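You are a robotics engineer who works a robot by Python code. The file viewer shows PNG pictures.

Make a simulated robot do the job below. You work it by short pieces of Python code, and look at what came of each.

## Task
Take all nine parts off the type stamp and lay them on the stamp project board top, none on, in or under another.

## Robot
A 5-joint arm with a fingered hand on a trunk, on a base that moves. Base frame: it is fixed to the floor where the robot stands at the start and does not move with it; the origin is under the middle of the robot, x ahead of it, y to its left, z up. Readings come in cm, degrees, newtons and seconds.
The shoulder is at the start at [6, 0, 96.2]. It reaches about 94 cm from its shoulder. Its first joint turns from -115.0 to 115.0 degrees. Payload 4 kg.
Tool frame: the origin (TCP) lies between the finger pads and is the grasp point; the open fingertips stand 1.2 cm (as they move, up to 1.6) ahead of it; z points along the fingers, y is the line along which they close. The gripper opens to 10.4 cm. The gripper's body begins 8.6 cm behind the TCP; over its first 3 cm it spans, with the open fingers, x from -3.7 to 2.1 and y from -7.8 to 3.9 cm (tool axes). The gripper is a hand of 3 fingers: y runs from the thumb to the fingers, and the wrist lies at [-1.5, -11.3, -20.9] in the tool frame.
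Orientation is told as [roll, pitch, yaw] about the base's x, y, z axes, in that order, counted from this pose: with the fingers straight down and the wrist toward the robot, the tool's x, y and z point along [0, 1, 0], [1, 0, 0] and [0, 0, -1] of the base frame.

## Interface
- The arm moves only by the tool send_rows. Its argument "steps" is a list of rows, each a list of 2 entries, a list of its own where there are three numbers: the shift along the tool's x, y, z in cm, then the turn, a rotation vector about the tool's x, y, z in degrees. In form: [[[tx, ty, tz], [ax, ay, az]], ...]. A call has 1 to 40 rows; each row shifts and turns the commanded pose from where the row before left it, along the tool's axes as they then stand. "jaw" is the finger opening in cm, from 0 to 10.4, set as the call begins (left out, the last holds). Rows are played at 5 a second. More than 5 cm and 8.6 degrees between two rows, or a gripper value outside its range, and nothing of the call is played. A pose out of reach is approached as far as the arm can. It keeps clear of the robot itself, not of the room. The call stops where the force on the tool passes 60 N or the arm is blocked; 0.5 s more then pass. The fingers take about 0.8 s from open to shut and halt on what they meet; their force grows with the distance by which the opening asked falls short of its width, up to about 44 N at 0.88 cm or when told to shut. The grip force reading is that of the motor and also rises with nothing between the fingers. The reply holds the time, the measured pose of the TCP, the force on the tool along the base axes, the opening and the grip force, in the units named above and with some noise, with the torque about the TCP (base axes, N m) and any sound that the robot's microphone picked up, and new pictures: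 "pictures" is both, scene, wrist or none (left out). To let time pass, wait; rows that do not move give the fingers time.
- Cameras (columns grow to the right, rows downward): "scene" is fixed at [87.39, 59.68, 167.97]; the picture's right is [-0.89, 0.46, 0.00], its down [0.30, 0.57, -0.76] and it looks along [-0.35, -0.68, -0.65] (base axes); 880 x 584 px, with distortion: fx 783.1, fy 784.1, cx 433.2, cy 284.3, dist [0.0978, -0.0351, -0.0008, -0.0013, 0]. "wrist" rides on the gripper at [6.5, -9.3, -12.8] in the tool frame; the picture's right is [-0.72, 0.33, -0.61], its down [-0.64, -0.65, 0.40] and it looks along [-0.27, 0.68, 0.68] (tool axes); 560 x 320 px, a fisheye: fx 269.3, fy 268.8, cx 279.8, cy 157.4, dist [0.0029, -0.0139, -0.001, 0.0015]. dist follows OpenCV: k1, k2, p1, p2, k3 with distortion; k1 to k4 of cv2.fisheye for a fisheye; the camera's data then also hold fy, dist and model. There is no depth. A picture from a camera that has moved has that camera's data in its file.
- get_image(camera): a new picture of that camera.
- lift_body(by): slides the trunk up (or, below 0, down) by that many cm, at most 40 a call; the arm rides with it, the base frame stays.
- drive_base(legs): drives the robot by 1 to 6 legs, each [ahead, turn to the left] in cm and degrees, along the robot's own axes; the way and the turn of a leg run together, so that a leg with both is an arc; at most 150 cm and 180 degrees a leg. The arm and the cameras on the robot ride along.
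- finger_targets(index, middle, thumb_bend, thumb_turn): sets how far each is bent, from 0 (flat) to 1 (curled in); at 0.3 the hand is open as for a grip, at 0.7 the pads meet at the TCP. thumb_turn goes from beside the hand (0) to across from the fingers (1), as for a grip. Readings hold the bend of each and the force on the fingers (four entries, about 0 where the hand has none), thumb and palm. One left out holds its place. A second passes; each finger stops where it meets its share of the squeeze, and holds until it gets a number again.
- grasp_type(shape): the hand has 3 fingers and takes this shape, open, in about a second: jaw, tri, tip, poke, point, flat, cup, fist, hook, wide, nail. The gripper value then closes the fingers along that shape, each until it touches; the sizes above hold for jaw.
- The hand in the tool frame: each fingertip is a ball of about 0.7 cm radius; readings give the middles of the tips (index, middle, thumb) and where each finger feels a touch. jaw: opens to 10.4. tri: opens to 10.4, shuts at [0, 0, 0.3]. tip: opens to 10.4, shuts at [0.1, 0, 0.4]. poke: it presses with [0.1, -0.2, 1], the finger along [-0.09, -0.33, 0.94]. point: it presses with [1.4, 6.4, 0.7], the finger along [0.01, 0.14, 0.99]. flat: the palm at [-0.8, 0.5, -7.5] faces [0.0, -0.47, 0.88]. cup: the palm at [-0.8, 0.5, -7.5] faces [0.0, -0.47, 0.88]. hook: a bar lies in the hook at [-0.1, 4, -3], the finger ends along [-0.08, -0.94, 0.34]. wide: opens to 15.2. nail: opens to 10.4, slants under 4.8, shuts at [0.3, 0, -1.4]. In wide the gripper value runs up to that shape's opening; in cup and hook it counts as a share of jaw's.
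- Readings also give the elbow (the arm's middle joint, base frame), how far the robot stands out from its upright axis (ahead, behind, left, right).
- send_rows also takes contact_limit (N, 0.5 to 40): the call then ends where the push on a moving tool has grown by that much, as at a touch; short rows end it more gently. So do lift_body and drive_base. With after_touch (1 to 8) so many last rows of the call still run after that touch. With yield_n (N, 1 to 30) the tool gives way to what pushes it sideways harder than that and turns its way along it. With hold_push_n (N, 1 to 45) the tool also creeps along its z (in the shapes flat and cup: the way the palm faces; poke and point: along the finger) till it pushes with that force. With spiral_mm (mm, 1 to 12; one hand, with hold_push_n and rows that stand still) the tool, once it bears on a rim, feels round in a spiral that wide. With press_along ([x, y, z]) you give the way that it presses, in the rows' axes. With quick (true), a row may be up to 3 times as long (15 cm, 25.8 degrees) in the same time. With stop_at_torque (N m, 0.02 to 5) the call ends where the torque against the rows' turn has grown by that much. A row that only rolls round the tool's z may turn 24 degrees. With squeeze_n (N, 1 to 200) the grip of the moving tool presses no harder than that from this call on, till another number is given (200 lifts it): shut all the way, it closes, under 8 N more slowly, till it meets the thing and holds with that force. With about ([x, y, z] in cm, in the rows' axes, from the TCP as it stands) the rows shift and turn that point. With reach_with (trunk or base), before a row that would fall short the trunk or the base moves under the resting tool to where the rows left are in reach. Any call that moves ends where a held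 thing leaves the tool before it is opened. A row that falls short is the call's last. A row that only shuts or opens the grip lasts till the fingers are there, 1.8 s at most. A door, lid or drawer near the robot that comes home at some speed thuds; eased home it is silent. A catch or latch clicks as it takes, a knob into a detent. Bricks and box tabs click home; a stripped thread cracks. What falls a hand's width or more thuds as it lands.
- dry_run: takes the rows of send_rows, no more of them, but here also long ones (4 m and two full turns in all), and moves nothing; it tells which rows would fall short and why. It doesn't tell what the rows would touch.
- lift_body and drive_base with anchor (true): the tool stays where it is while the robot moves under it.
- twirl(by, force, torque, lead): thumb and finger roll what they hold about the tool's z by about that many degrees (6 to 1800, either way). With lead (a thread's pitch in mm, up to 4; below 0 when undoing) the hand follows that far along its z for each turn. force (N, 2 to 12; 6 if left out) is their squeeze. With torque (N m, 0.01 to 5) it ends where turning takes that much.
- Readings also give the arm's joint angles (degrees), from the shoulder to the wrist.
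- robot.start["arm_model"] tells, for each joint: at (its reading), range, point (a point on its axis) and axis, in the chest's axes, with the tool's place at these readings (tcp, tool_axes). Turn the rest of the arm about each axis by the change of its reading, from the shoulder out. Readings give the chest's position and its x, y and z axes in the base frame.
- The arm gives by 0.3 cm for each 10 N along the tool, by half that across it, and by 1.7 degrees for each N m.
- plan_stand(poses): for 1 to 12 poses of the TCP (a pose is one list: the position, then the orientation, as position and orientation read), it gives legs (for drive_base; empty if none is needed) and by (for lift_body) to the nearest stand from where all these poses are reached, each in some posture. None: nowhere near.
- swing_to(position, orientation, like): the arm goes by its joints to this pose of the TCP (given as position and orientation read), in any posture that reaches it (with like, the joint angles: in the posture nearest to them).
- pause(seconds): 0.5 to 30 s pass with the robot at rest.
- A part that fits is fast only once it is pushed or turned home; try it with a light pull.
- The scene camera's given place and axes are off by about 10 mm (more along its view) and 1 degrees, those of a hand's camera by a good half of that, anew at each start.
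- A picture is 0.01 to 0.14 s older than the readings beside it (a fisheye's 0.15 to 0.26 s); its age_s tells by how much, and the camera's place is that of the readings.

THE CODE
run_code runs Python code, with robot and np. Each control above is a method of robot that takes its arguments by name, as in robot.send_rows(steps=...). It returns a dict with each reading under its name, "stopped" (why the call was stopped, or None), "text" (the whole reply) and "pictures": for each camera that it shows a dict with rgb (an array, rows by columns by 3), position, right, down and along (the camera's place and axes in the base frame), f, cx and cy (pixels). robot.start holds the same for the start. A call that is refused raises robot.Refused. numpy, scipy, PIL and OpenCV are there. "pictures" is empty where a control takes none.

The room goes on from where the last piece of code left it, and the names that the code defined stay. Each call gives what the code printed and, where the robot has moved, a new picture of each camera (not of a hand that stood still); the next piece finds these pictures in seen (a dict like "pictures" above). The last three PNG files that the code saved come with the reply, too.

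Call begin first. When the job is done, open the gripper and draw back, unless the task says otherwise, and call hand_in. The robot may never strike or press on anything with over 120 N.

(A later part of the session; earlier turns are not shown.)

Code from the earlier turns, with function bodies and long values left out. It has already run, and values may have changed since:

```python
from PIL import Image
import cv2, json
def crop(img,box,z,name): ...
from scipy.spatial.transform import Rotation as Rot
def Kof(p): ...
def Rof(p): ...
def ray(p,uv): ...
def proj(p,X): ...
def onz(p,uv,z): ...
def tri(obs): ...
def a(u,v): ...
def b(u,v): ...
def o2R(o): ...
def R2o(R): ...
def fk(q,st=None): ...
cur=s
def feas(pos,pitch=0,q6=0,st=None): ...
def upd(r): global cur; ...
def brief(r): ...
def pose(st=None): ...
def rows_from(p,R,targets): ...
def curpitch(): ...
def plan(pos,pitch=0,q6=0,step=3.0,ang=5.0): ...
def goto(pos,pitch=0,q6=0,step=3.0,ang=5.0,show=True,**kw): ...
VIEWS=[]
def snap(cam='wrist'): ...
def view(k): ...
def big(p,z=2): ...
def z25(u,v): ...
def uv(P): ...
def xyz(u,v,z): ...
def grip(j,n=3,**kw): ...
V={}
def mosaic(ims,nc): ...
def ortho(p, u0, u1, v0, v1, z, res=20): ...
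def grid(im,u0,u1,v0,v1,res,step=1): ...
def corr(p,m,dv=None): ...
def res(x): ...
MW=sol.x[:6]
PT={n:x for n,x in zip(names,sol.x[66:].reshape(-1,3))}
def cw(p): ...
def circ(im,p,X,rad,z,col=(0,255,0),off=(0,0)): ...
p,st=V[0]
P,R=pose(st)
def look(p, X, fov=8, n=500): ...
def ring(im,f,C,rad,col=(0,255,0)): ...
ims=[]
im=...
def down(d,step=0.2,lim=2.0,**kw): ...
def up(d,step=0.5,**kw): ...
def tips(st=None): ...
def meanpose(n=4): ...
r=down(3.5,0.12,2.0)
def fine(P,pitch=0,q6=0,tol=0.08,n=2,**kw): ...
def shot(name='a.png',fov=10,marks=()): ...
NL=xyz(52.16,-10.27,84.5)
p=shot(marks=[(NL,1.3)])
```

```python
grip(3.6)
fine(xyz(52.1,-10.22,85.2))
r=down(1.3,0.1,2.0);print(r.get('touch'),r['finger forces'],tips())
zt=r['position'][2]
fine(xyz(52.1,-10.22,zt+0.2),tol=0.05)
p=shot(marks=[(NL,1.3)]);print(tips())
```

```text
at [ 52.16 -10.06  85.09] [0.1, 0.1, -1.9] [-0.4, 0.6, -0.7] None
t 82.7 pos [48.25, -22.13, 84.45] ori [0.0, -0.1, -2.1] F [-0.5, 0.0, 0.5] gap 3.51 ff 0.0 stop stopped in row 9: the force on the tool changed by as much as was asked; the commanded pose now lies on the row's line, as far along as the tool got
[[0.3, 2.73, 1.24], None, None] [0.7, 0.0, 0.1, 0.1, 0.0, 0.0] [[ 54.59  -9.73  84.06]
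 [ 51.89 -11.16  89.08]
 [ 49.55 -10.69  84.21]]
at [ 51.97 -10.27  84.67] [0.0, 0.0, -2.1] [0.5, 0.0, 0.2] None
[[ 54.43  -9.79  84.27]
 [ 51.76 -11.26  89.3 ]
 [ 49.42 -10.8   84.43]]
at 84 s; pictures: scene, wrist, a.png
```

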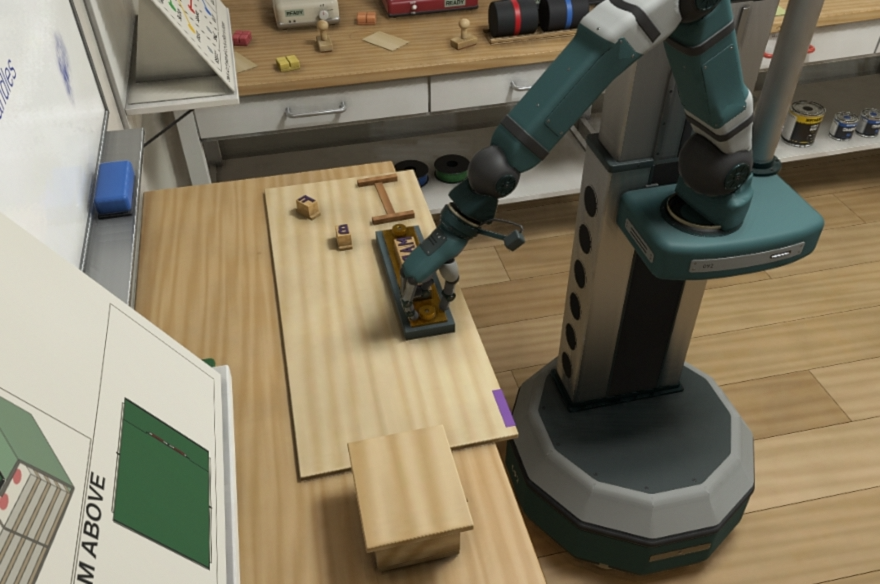

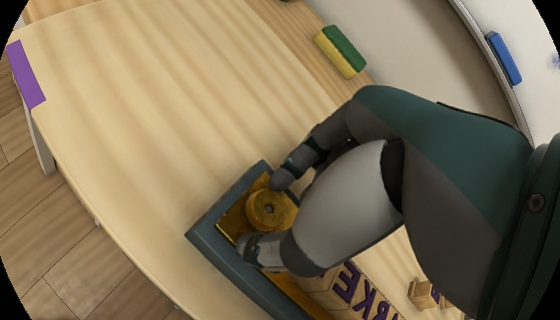

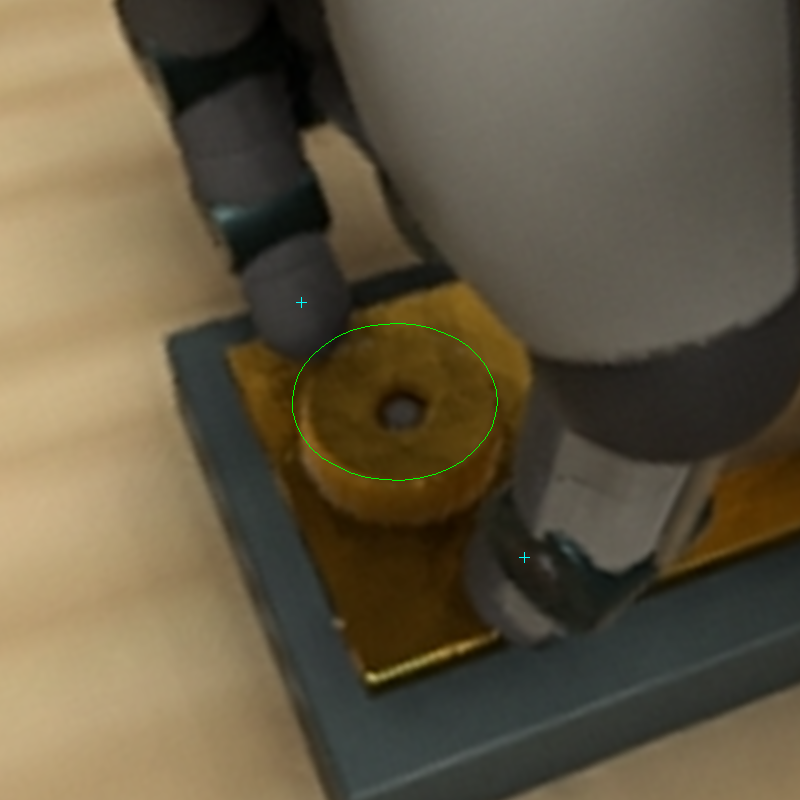

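```python
def nudge(du=0,dv=0,dz=0,n=1,**kw):
    p,R=pose();d=xyz(du,dv,dz);Ra=feas(p)[0];Rb=feas(p+d)[0]
    rv=Rot.from_matrix(Ra.T@Rb).as_rotvec(degrees=True)/n
    r=upd(robot.send_rows(steps=[[[float(x) for x in R.T@d/n],[float(x) for x in rv]]]*n,**kw));info(r);return r
def info(r=None):
    r=r or cur
    print('t',r['clock'],'uvz',uv(r['position']),'ori',r['orientation'],'Fuv',uv(r['ft_force']),'T',r['ft_torque'],'gap',r['finger_gap'],'ff',r['finger_force'],r['finger forces'][:4],'touch',r.get('touch'),'stop',r['stopped'],r.get('sound',''))
nudge(0.08,0,-0.12)
r=grip(0,6,squeeze_n=5);info();print(r['text'])
p=shot(marks=[(NL,1.3)]);print(tips())
```

```text
t 84.1 uvz [ 52.25 -10.16  84.53] ori [0.0, 0.0, -2.1] Fuv [0.07 0.12 0.4 ] T [0.0, -0.02, 0.0] gap 3.72 ff 0.1 [0.0, 0.1, 0.0, 0.1] touch None stop None 
t 86.1 uvz [ 52.26 -10.17  84.56] ori [0.0, -0.1, -2.1] Fuv [1.05 0.36 1.  ] T [-0.02, -0.01, 0.01] gap 2.04 ff 5.5 [4.6, 0.0, 0.1, 0.1] touch [[-0.06, 1.4, 0.38], None, [0.04, -1.15, 0.25]] stop None 
clock: 86.1
position: [48.4, -22.17, 84.56]
orientation: [0.0, -0.1, -2.1]
ft_force: [1.1, 0.1, 1.0]
mean force: [0.11, -0.11, 0.21]
ft_torque: [-0.02, -0.01, 0.01]
finger_gap: 2.04
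finger_force: 5.5
shape: tip
bend: [0.61, 0.99, 0.63, 1.0]
finger forces: [4.6, 0.0, 0.1, 0.1, 4.0, 0.0]
fingertips: [[-0.03, 1.79, 0.35], [-0.95, -0.36, -5.52], [0.0, -1.83, 0.35]]
touch: [[-0.06, 1.4, 0.38], -, [0.04, -1.15, 0.25]]
joint angles: [78.9, 17.7, 0.0, 116.2, 0.0, 9.0, -0.1]
elbow: [8.68, -22.23, 127.38]
joints allow a turn about the tool's z of: [0.0, 0.0]
trunk travel left (down, up): [-47.5, 51.5]
robot x, y, heading: [-6.57, -27.33, 77.0]
stands out: [28.6, 28.6, 32.6, 56.6]
chest position: [-6.4, -27.65, 96.18]
chest axes: [[0.2269, 0.9739, 0.0], [-0.9739, 0.2269, 0.0001], [0.0001, 0.0, 1.0]]
[[ 54.02  -9.84  84.21]
 [ 52.08 -11.17  90.08]
 [ 50.46 -10.53  84.21]]
at 86 s; pictures: scene, wrist, a.png
```

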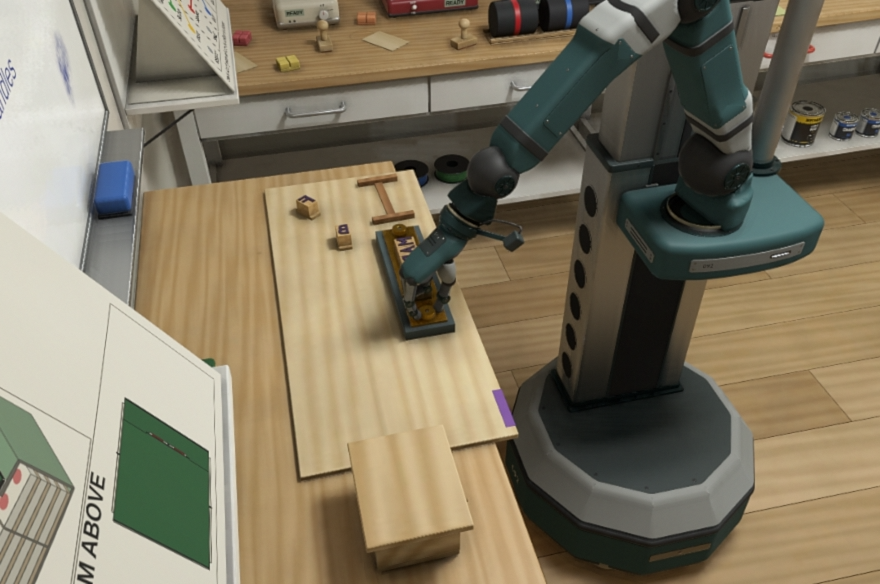

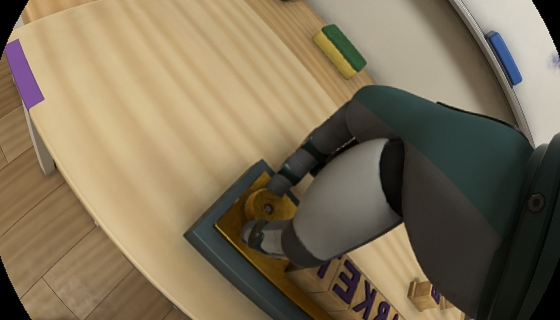

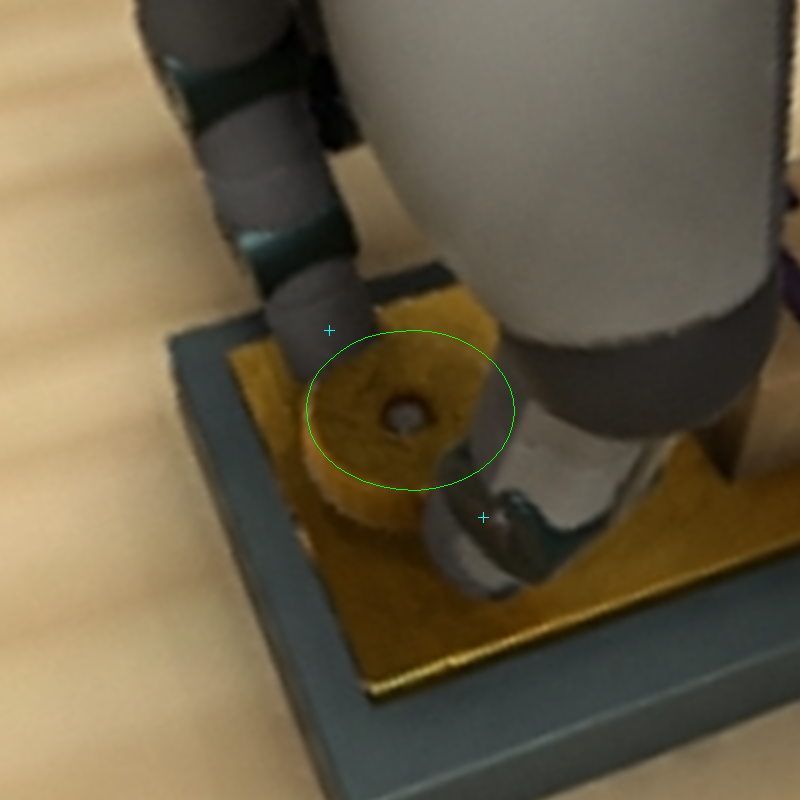

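```python
r=upd(robot.twirl(by=-180,force=6,lead=-1.0));print(r['text'])
p=shot(marks=[(NL,1.3)]);print(tips())
```

```text
clock: 88.7
position: [48.4, -22.17, 84.54]
orientation: [0.0, 0.0, -2.1]
ft_force: [-0.4, -0.8, 0.2]
mean force: [0.15, -0.46, 0.01]
ft_torque: [-0.01, 0.01, 0.0]
finger_gap: 2.21
finger_force: 6.1
shape: tip
bend: [0.61, 1.0, 0.62, 1.0]
finger forces: [5.1, 0.0, 0.0, 0.0, 4.9, 0.1]
fingertips: [[-0.03, 1.79, 0.35], [-0.94, -0.3, -5.77], [0.04, -1.72, 0.28]]
touch: [[0.01, 1.43, 0.44], -, [0.01, -1.18, 0.24]]
joint angles: [78.9, 17.7, 0.0, 116.2, 0.0, 9.0, -0.1]
elbow: [8.68, -22.23, 127.38]
trunk travel left (down, up): [-47.5, 51.5]
robot x, y, heading: [-6.57, -27.33, 77.0]
stands out: [28.6, 28.6, 32.6, 56.6]
chest position: [-6.4, -27.65, 96.18]
chest axes: [[0.2269, 0.9739, 0.0], [-0.9739, 0.2269, 0.0001], [0.0001, -0.0001, 1.0]]
fingers rolled: 0.0
strokes: 0
stopped: the wrist has no room to roll
[[ 54.02  -9.84  84.19]
 [ 52.15 -11.15  90.31]
 [ 50.56 -10.47  84.26]]
at 89 s; pictures: scene, wrist, a.png
```

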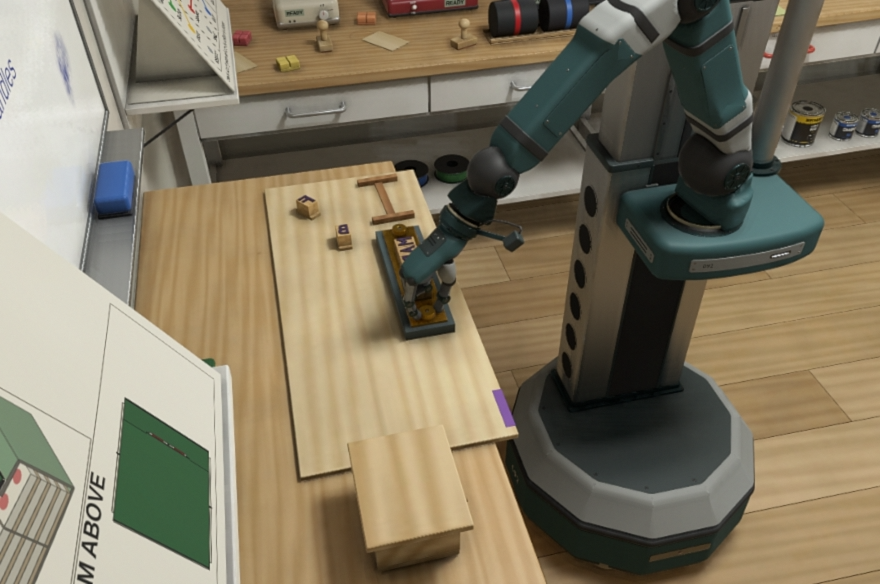

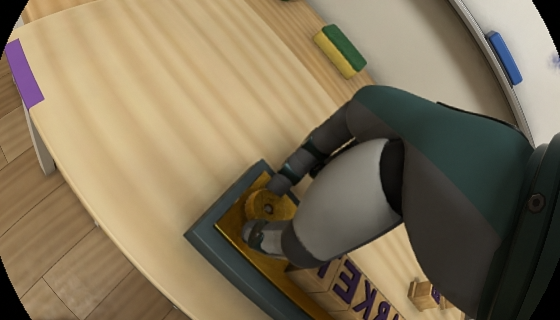

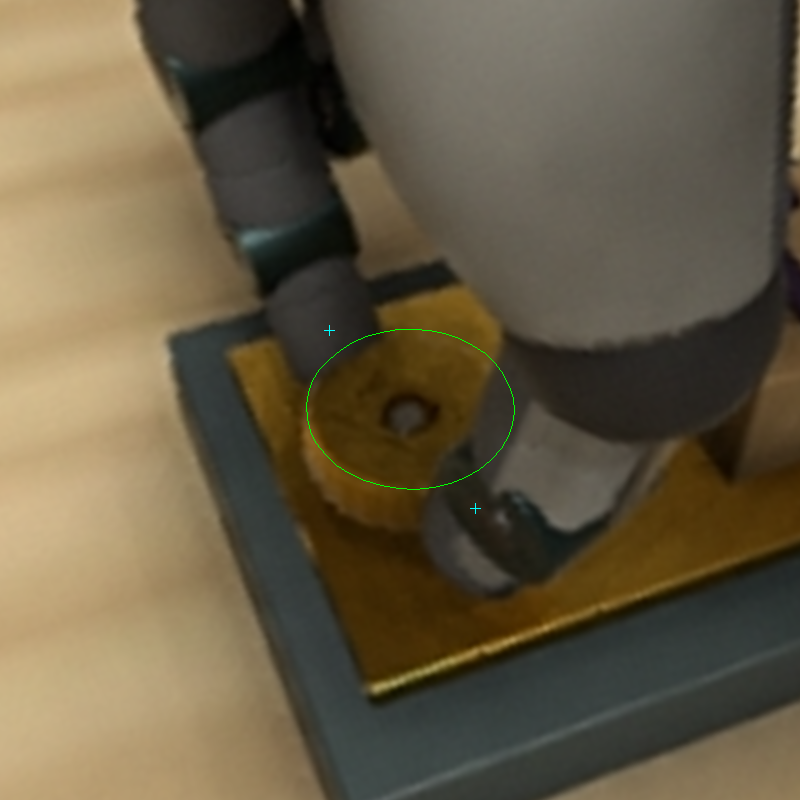

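```python
try:
    r=upd(robot.twirl(by=-60,force=6));print(r['text'])
except robot.Refused as e: print('refused',e)
p=shot(marks=[(NL,1.3)]);print(tips())
```

```text
clock: 93.7
position: [48.31, -22.4, 84.47]
orientation: [0.0, 0.0, -2.1]
ft_force: [-0.1, -0.4, 0.9]
ft_torque: [0.02, -0.02, 0.02]
finger_gap: 3.18
finger_force: 0.1
shape: tip
bend: [0.58, 0.95, 0.59, 1.0]
finger forces: [0.0, 0.0, 0.0, 0.0, 0.1, 0.0]
fingertips: [[0.3, 2.22, 0.39], [-0.97, -0.29, -5.14], [-0.26, -2.16, 0.3]]
joint angles: [79.0, 17.7, 0.0, 116.2, 0.0, 9.1, 0.0]
elbow: [8.68, -22.23, 127.38]
trunk travel left (down, up): [-47.5, 51.5]
robot x, y, heading: [-6.57, -27.33, 77.0]
stands out: [28.6, 28.6, 32.6, 56.8]
chest position: [-6.4, -27.65, 96.18]
chest axes: [[0.2269, 0.9739, 0.0], [-0.9739, 0.2269, 0.0], [0.0, 0.0, 1.0]]
fingers rolled: -46.0
strokes: 2
stopped: it turns too hard, or the strokes slip, at about 0.10 N m
[[ 54.34  -9.68  84.08]
 [ 52.13 -11.42  89.61]
 [ 50.16 -11.1   84.17]]
at 94 s; pictures: scene, wrist, a.png
```

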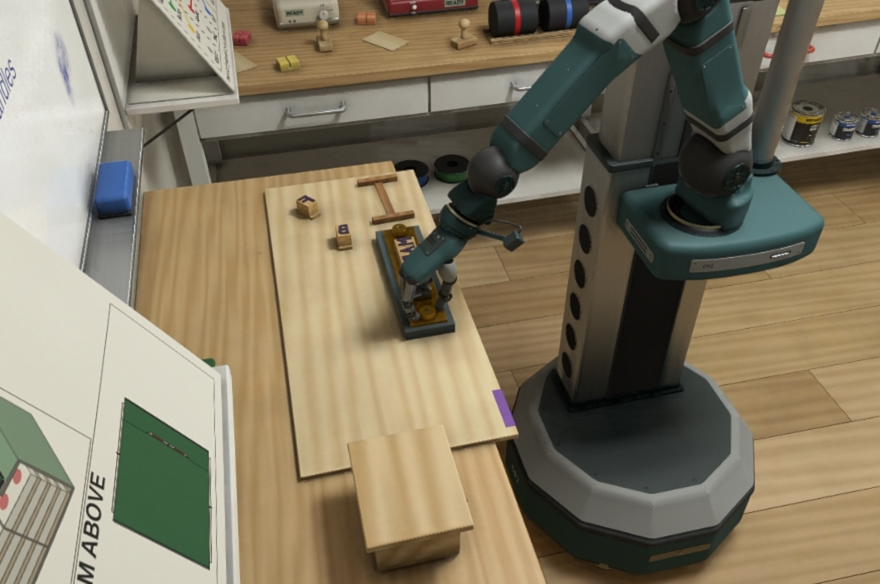

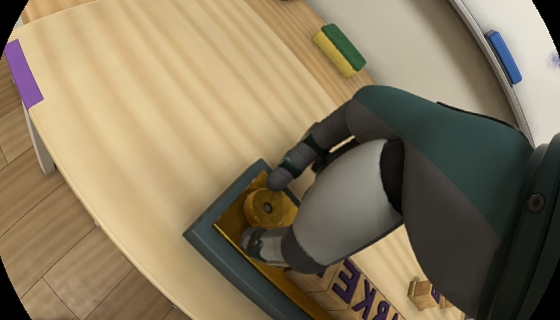

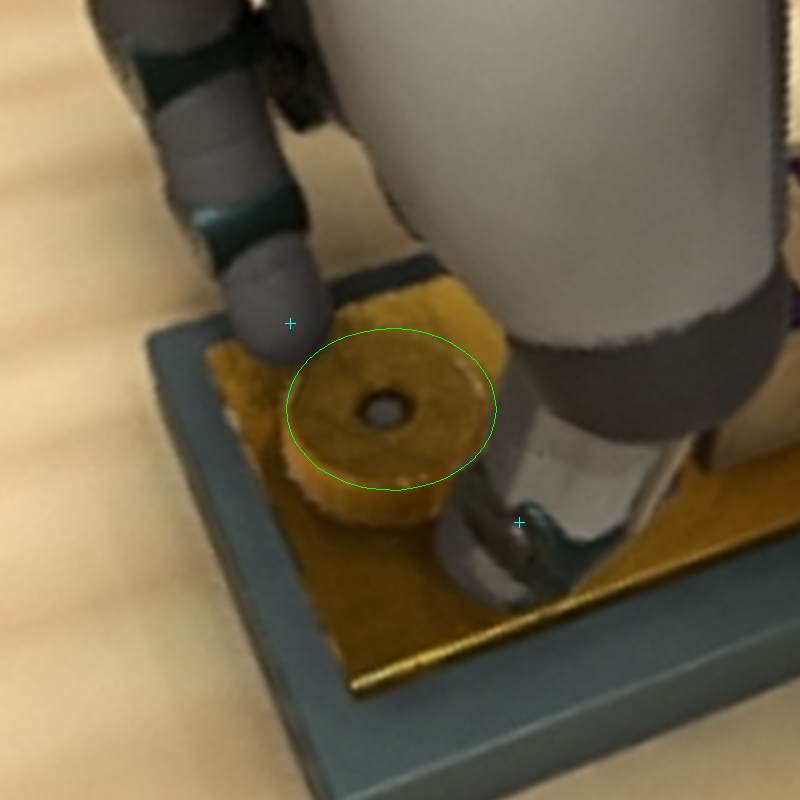

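```python
def nutimg(p,C,z=None,half=1.8,res=100):
    u,v,zz=uv(C);im=ortho(p,u-half,u+half,v-half,v+half,z or zz,res).astype(np.float32)
    g=im[...,:2].sum(-1);c=g[int(half*res*.6):int(half*res*1.4),int(half*res*.6):int(half*res*1.4)];m=np.median(c)
    g=np.clip((g/m-1)*400+128,0,255).astype(np.uint8);return np.dstack([g]*3)
def avgshot(n=4):
    ps=[snap() for _ in range(n)];p=dict(ps[0]);p['rgb']=np.mean([q['rgb'] for q in ps],0).astype(np.uint8);return cw(p)
pA=avgshot()
r=upd(robot.twirl(by=-60,force=12));print(r['text'])
pB=avgshot()
Image.fromarray(mosaic([nutimg(q,NL) for q in (cw([v[1] for v in VIEWS][-12]),pA,pB)],3)).save('b.png')
p=shot(marks=[(NL,1.3)]);print(tips())
```

```text
clock: 100.6
position: [48.31, -22.4, 84.47]
orientation: [0.0, 0.0, -2.1]
ft_force: [-0.3, 0.2, -0.2]
mean force: [0.28, -0.06, 0.19]
ft_torque: [-0.03, 0.0, -0.01]
finger_gap: 2.97
finger_force: 0.1
shape: tip
bend: [0.58, 0.94, 0.6, 1.0]
finger forces: [0.0, 0.0, 0.0, 0.1, 0.0, 0.0]
fingertips: [[0.36, 2.38, 0.38], [-0.77, -0.36, -4.93], [-0.32, -2.28, 0.38]]
joint angles: [79.0, 17.7, 0.0, 116.2, 0.0, 9.1, 0.0]
elbow: [8.68, -22.23, 127.38]
trunk travel left (down, up): [-47.5, 51.5]
robot x, y, heading: [-6.57, -27.33, 77.0]
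stands out: [28.6, 28.6, 32.6, 56.8]
chest position: [-6.4, -27.65, 96.18]
chest axes: [[0.2269, 0.9739, 0.0], [-0.9739, 0.2269, 0.0001], [0.0001, 0.0, 1.0]]
fingers rolled: -47.0
strokes: 2
stopped: it turns too hard, or the strokes slip, at about 0.09 N m
[[ 54.48  -9.58  84.09]
 [ 52.02 -11.24  89.4 ]
 [ 50.05 -11.18  84.09]]
at 101 s; pictures: scene, wrist, b.png, a.png
```

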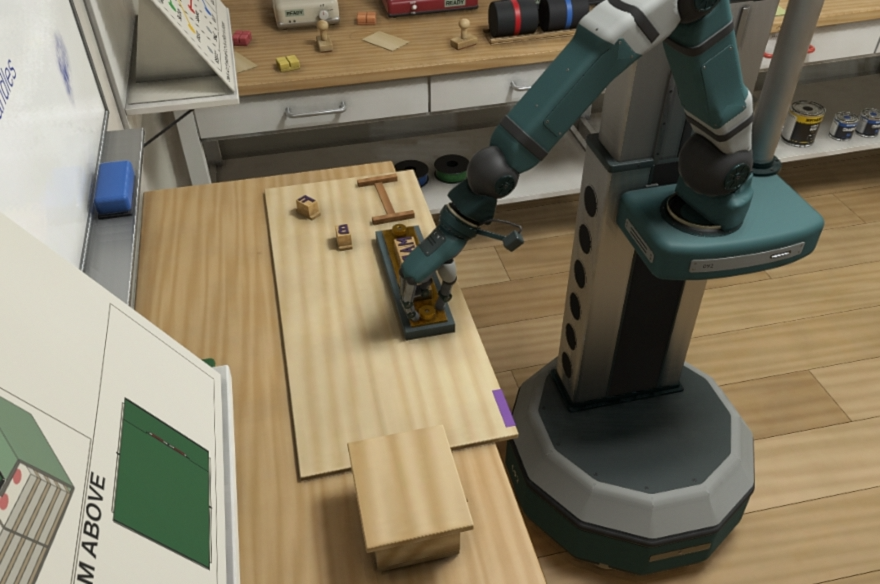

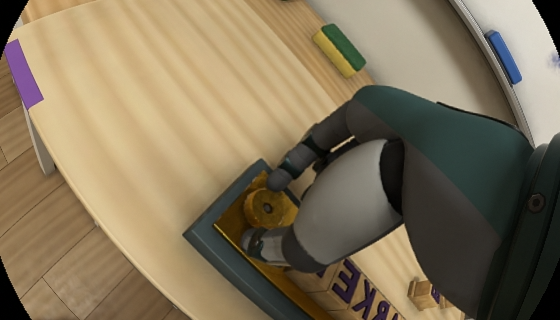

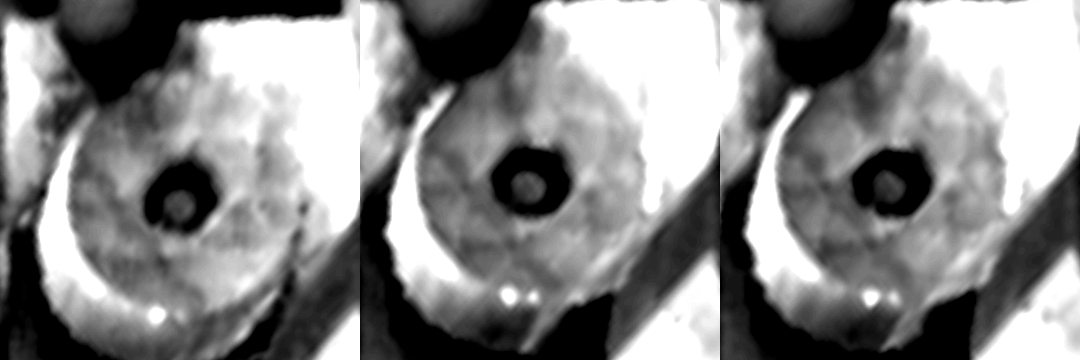

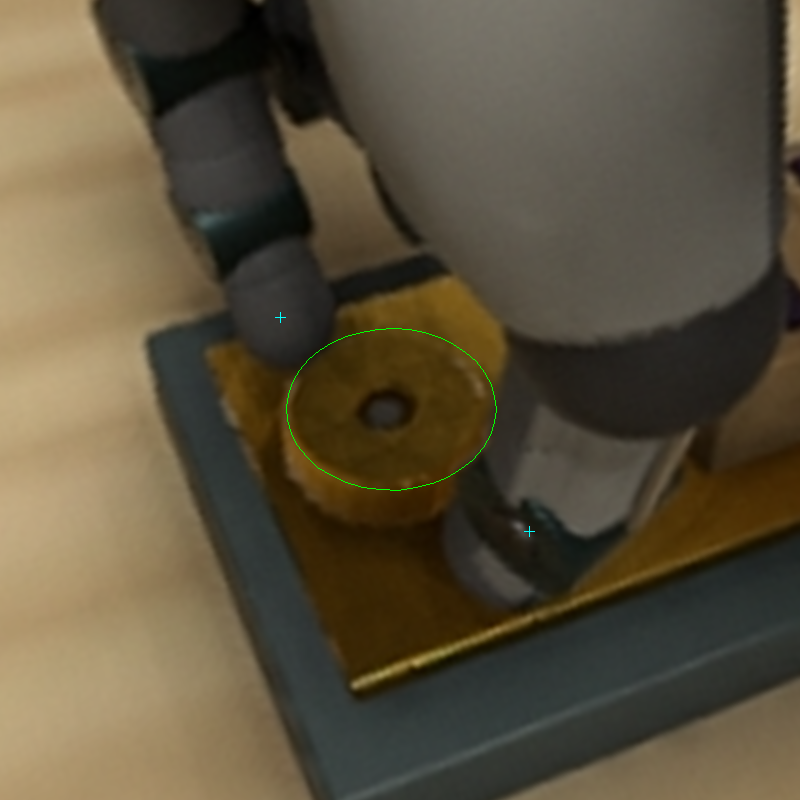

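```python
r=grip(3.2,2,squeeze_n=200);info()
r=upd(robot.twirl(by=-60,force=12));print(r['text'])
pC=avgshot()
Image.fromarray(mosaic([nutimg(q,NL) for q in (pA,pB,pC)],3)).save('b.png')
```

```text
t 101.2 uvz [ 52.22 -10.41  84.47] ori [0.0, 0.0, -2.1] Fuv [ 0.34 -0.12  0.1 ] T [-0.01, 0.04, 0.05] gap 2.9 ff 0.0 [0.0, 0.1, 0.1, 0.1] touch None stop None 
clock: 108.5
position: [48.29, -22.36, 84.44]
orientation: [0.0, 0.0, -2.1]
ft_force: [0.1, -0.2, 0.6]
mean force: [1.72, -0.04, 0.14]
ft_torque: [0.02, -0.03, 0.01]
finger_gap: 2.81
finger_force: 0.0
shape: tip
bend: [0.58, 0.95, 0.6, 1.0]
finger forces: [0.1, 0.0, 0.1, 0.0, 0.0, 0.0]
fingertips: [[0.39, 2.09, 0.5], [-0.96, -0.35, -5.11], [-0.41, -2.28, 0.22]]
joint angles: [79.0, 17.7, 0.0, 116.3, 0.0, 9.0, 0.0]
elbow: [8.68, -22.23, 127.38]
trunk travel left (down, up): [-47.5, 51.5]
robot x, y, heading: [-6.57, -27.33, 77.0]
stands out: [28.6, 28.6, 32.6, 56.6]
chest position: [-6.4, -27.65, 96.18]
chest axes: [[0.2269, 0.9739, 0.0], [-0.9739, 0.2269, 0.0], [0.0, 0.0, 1.0]]
fingers rolled: -41.0
strokes: 2
stopped: it turns too hard, or the strokes slip, at about 0.19 N m
at 108 s; pictures: scene, wrist, b.png
```

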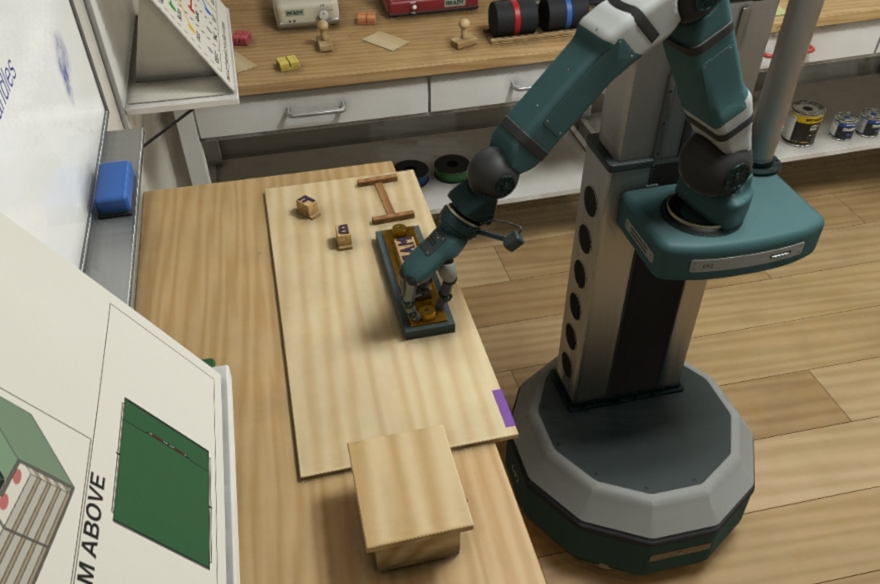

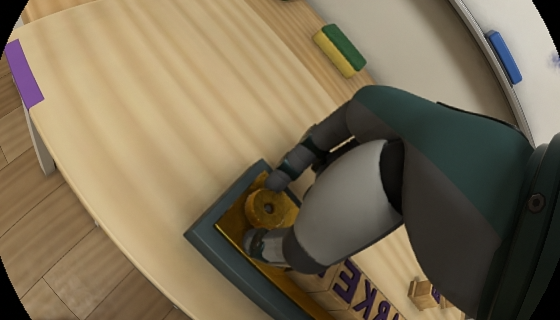

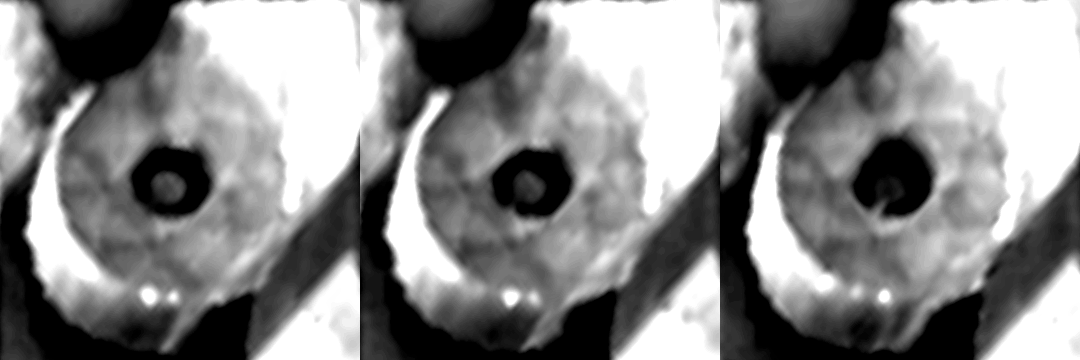

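```python
def tw(by=-360,force=12,**kw):
    r=upd(robot.twirl(by=by,force=force,**kw));info();print([l for l in r['text'].split('\n') if l.startswith(('fingers rolled','strokes','stopped','mean','sound','heard'))],r['fingertips']);return r
r=tw(-120,12)
pD=avgshot()
Image.fromarray(mosaic([nutimg(q,NL) for q in (pB,pC,pD)],3)).save('b.png')
p=shot(marks=[(NL,1.3)])
```

```text
t 123.5 uvz [ 52.22 -10.37  84.45] ori [0.0, 0.0, -2.1] Fuv [-0.6   0.78  0.6 ] T [0.01, 0.04, 0.0] gap 3.23 ff 0.0 [0.0, 0.0, 0.0, 0.0] touch None stop None 
['mean force: [0.41, 0.59, 0.23]', 'fingers rolled: -118.0', 'strokes: 6'] [[0.1, 2.2, 0.44], [-0.82, -0.29, -5.13], [-0.08, -2.26, 0.21]]
at 123 s; pictures: scene, wrist, b.png, a.png
```

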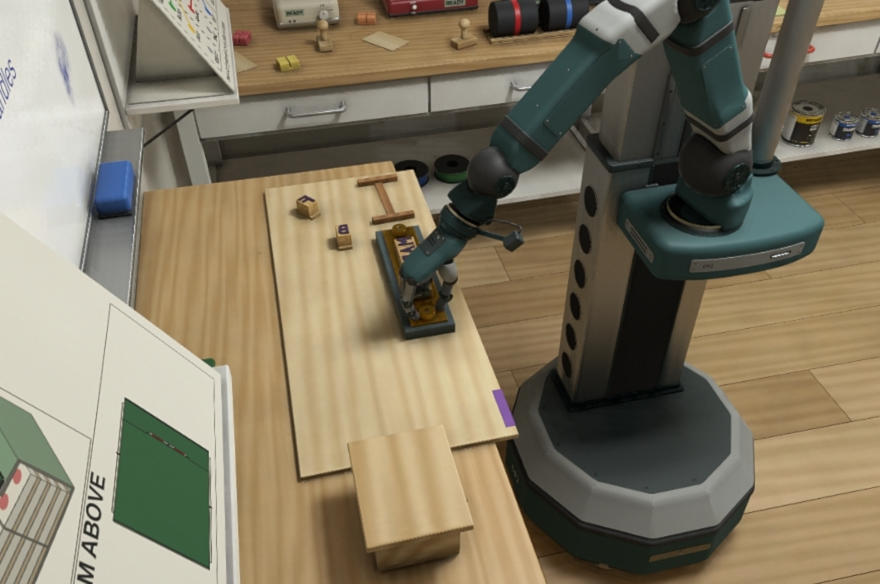

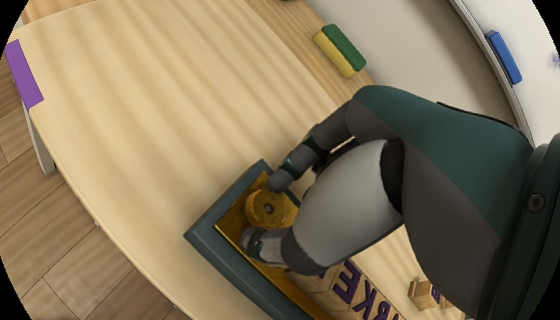

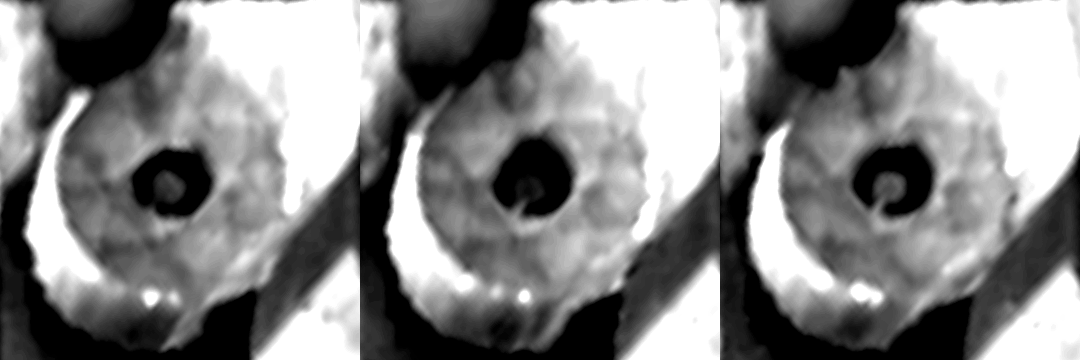

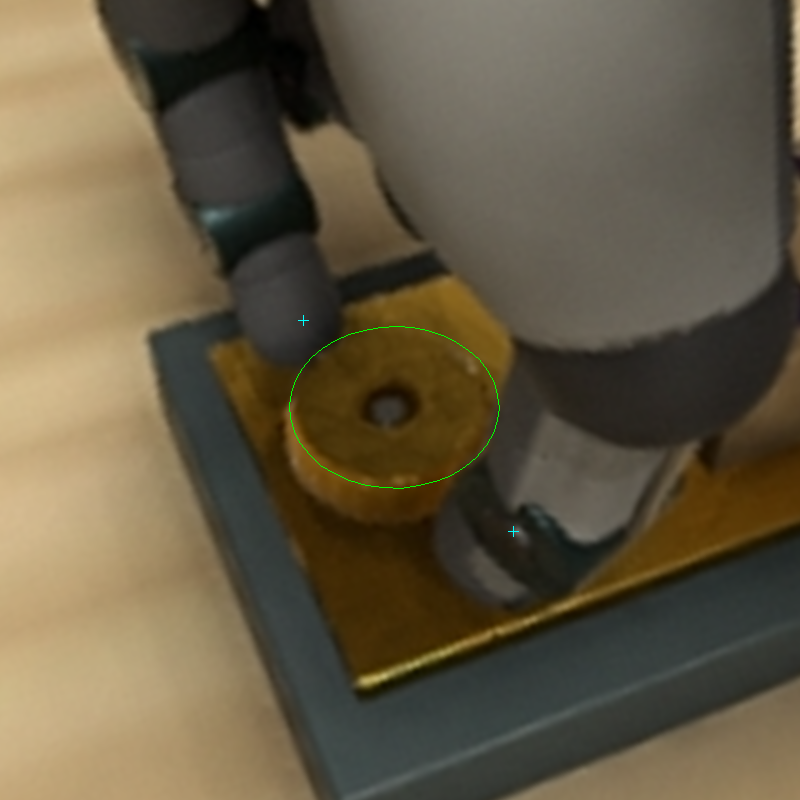

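```python
r=tw(-360,8,lead=-1.0)
pE=avgshot()
Image.fromarray(mosaic([nutimg(q,NL) for q in (pC,pD,pE)],3)).save('b.png')
p=shot(marks=[(NL,1.3)])
```

```text
t 126.6 uvz [ 52.28 -10.21  84.58] ori [0.0, -0.1, -2.1] Fuv [ 1.62 -0.33 -0.1 ] T [0.01, -0.02, 0.03] gap 2.11 ff 8.2 [7.8, 0.0, 0.0, 0.0] touch [[-0.03, 1.32, 0.41], None, [-0.02, -1.33, 0.33]] stop the wrist has no room to roll 
['mean force: [1.51, 0.16, -0.1]', 'fingers rolled: 0.0', 'strokes: 0', 'stopped: the wrist has no room to roll'] [[0.02, 1.64, 0.42], [-0.91, -0.28, -5.85], [0.05, -1.88, 0.15]]
at 127 s; pictures: scene, wrist, b.png, a.png
```

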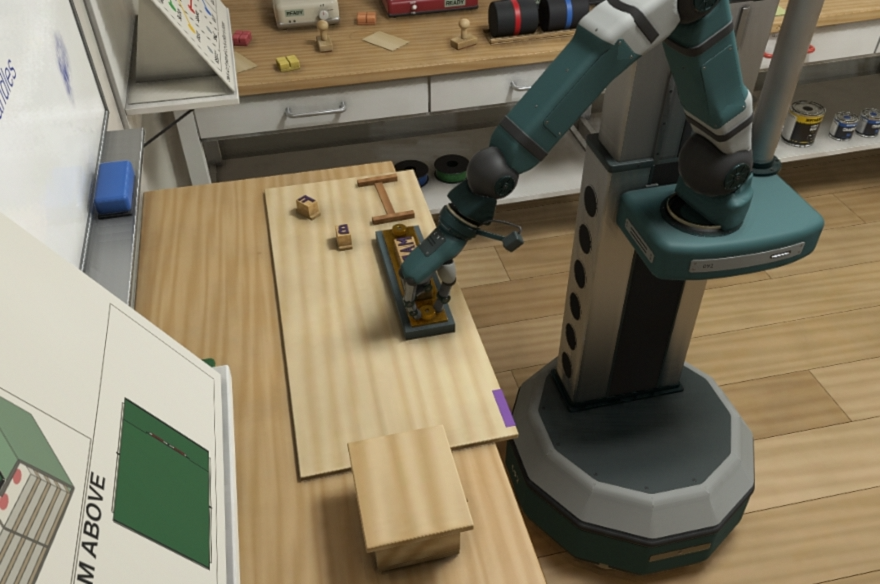

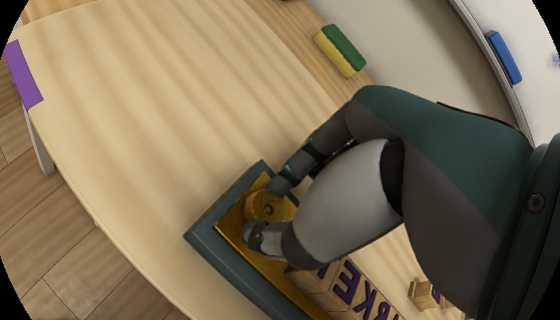

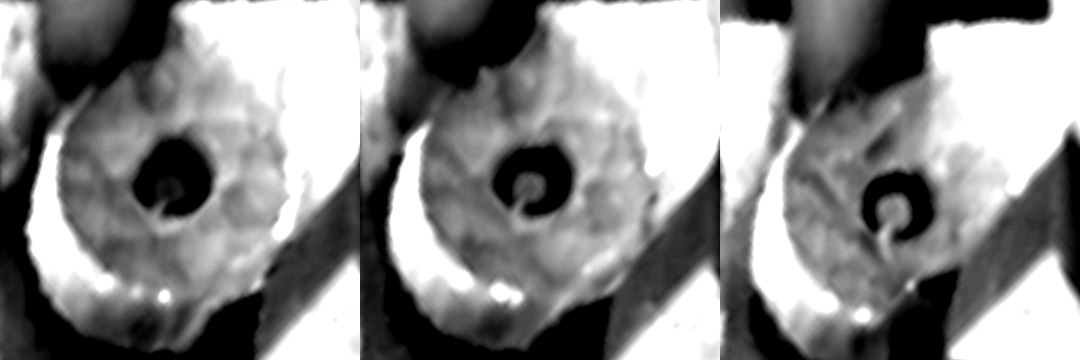

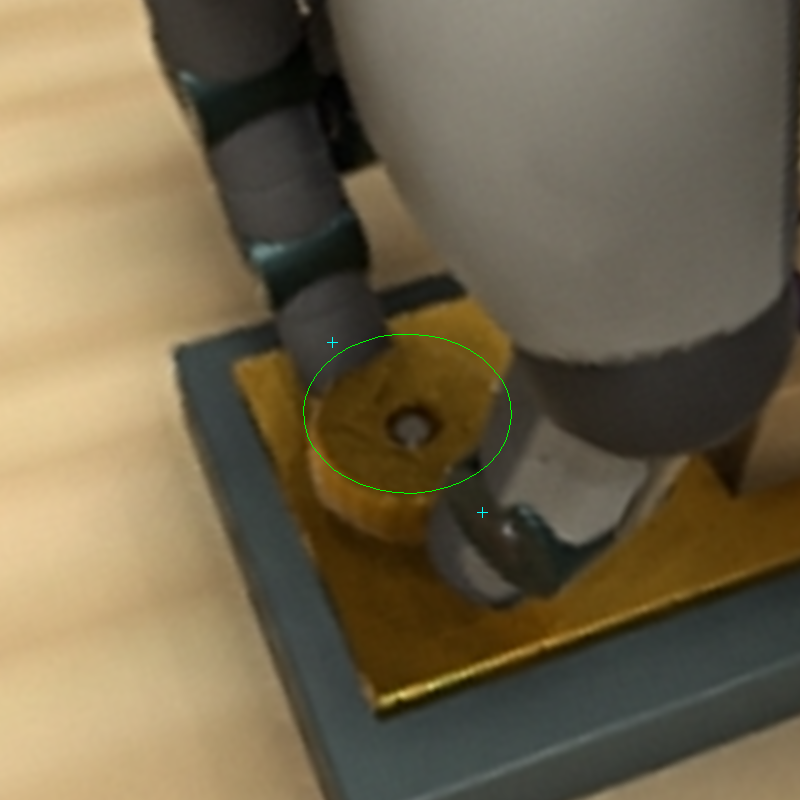

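```python
def rawcrop(p,z=8): return cv2.resize(p['rgb'][165:255,222:312],None,fx=z*.75,fy=z*.75,interpolation=cv2.INTER_LANCZOS4)
seq=[pD];tot=150
for i in range(2):
    r=tw(-240,8);seq.append(avgshot(2))
    if r['stopped']: break
Image.fromarray(mosaic([rawcrop(q) for q in seq],3)).save('b.png')
```

```text
t 143.3 uvz [ 52.26 -10.23  84.61] ori [0.0, 0.0, -2.1] Fuv [ 0.05  0.22 -0.7 ] T [-0.03, -0.01, -0.03] gap 3.12 ff 0.0 [0.3, 0.1, 0.0, 0.0] touch None stop None 
['fingers rolled: -240.0', 'strokes: 8'] [[0.04, 2.17, 0.43], [-0.92, -0.36, -5.15], [-0.09, -2.29, 0.23]]
t 162.1 uvz [ 52.26 -10.24  84.62] ori [0.0, 0.0, -2.1] Fuv [-1.07 -0.67  1.1 ] T [-0.02, -0.04, 0.0] gap 3.04 ff 0.2 [0.6, 0.0, 0.0, 0.0] touch [[0.42, 2.36, 1.3], None, None] stop None 
['mean force: [0.47, -0.14, 0.41]', 'fingers rolled: -238.0', 'strokes: 8'] [[0.07, 2.15, 0.41], [-0.83, -0.29, -5.07], [-0.09, -2.29, 0.23]]
at 162 s; pictures: scene, wrist, b.png
```

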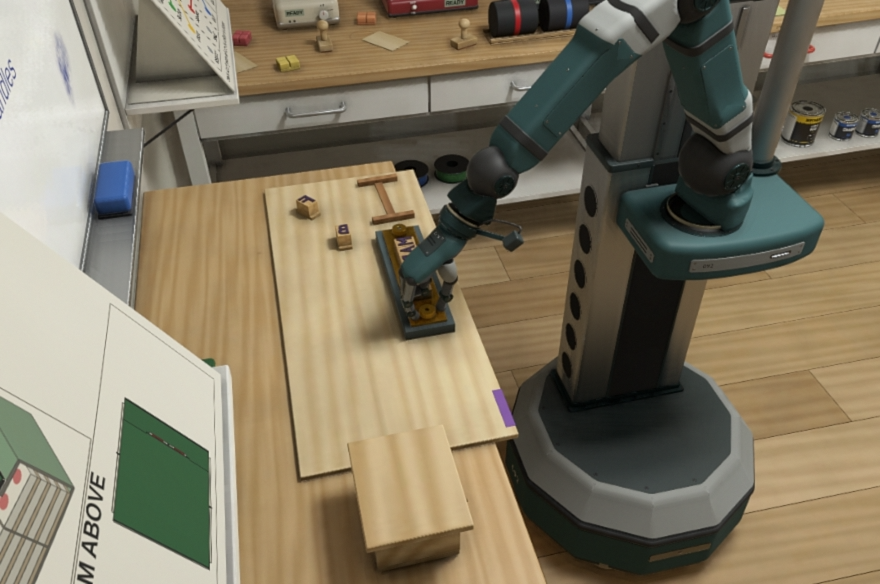

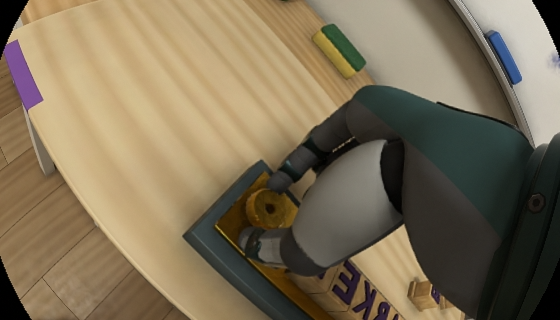

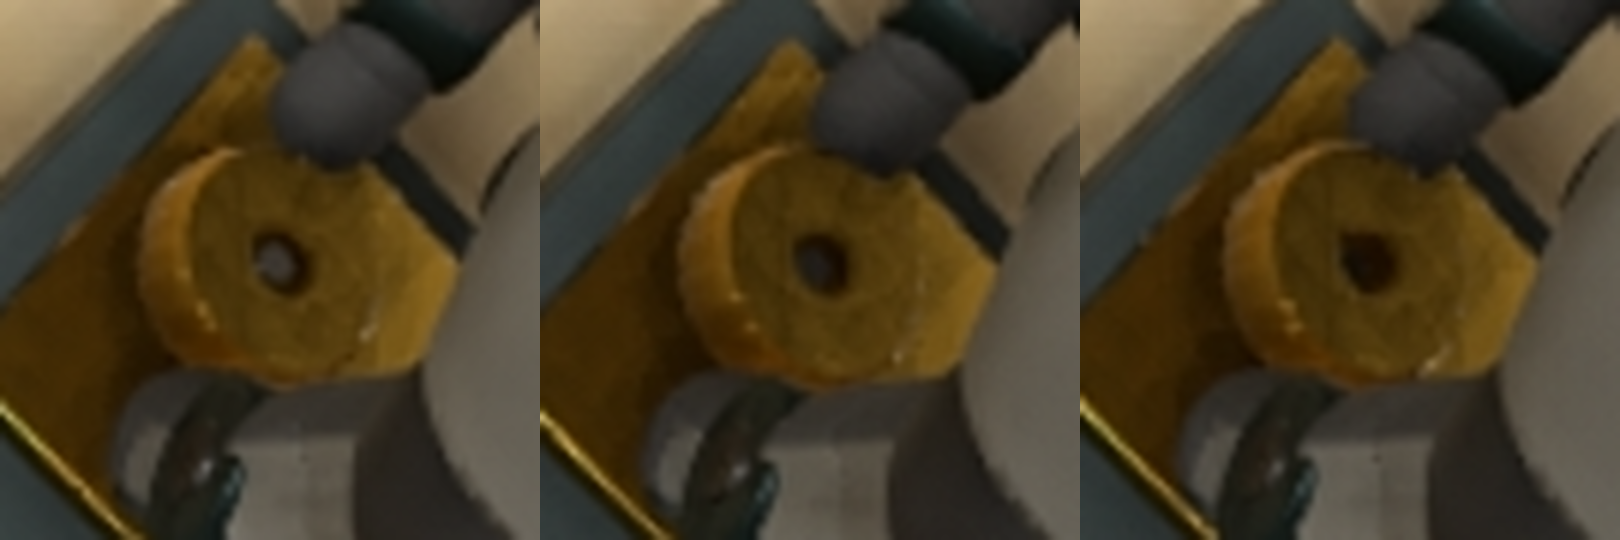

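```python
nudge(0.03,0,0.2)
seq=[avgshot(2)];tot=630
for i in range(3):
    r=tw(-360,8);tot+=360
    if r['stopped']: break
    nudge(0,0,0.1);seq.append(avgshot(2))
def stampview(p,z=83.2,Bx=(47,58,-17,-6),res=45): 
    im=grid(ortho(p,*Bx,z,res),*Bx,res,1);return im
Image.fromarray(np.vstack([mosaic([cv2.resize(rawcrop(q),(495,495)) for q in seq],4),mosaic([stampview(q) for q in seq],4)])).save('b.png')
```

```text
t 162.8 uvz [ 52.21 -10.15  84.76] ori [0.0, 0.0, -2.1] Fuv [-0.92 -0.43  0.7 ] T [0.0, -0.02, -0.01] gap 3.05 ff 0.1 [0.2, 0.0, 0.1, 0.0] touch None stop None 
t 187.6 uvz [ 52.2  -10.15  84.76] ori [0.0, 0.0, -2.1] Fuv [1.09 0.16 1.  ] T [0.01, 0.01, -0.02] gap 2.68 ff 0.0 [0.1, 0.1, 0.0, 0.0] touch None stop None 
['mean force: [0.83, -0.15, 0.16]', 'fingers rolled: -357.0', 'strokes: 11'] [[0.1, 2.15, 0.45], [-0.85, -0.34, -5.09], [0.04, -2.29, 0.31]]
t 188.1 uvz [ 52.28 -10.22  84.97] ori [0.0, 0.0, -2.1] Fuv [-0.58  0.27 -0.5 ] T [0.02, 0.03, 0.02] gap 3.04 ff 0.0 [0.0, 0.0, 0.1, 0.0] touch None stop None 
t 210.9 uvz [ 52.28 -10.24  84.96] ori [0.0, 0.0, -2.1] Fuv [-0.17  0.27 -0.2 ] T [-0.04, 0.0, -0.01] gap 3.05 ff 0.0 [0.0, 0.0, 0.0, 0.0] touch None stop None 
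['mean force: [-0.18, 0.2, 0.14]', 'fingers rolled: -359.0', 'strokes: 10'] [[0.12, 2.13, 0.31], [-0.77, -0.4, -4.99], [-0.16, -2.26, 0.27]]
t 211.4 uvz [ 52.32 -10.29  85.02] ori [0.0, 0.0, -2.1] Fuv [ 0.22 -0.05  1.1 ] T [0.01, 0.0, 0.01] gap 3.16 ff 0.1 [0.0, 0.0, 0.0, 0.1] touch None stop None 
t 232.3 uvz [ 52.34 -10.28  85.01] ori [0.0, 0.0, -2.1] Fuv [ 0.4  -1.24  1.1 ] T [0.0, 0.01, -0.02] gap 3.17 ff 0.1 [0.0, 0.1, 0.1, 0.1] touch None stop None 
['mean force: [-0.02, -0.06, -0.04]', 'fingers rolled: -358.0', 'strokes: 9'] [[0.27, 2.18, 0.41], [-0.86, -0.35, -5.08], [-0.11, -2.33, 0.29]]
t 232.8 uvz [ 52.22 -10.24  84.91] ori [0.0, 0.0, -2.1] Fuv [0.12 0.34 1.  ] T [0.03, 0.0, 0.0] gap 3.18 ff 0.0 [0.0, 0.0, 0.0, 0.0] touch None stop None
at 233 s; pictures: scene, wrist, b.png
```

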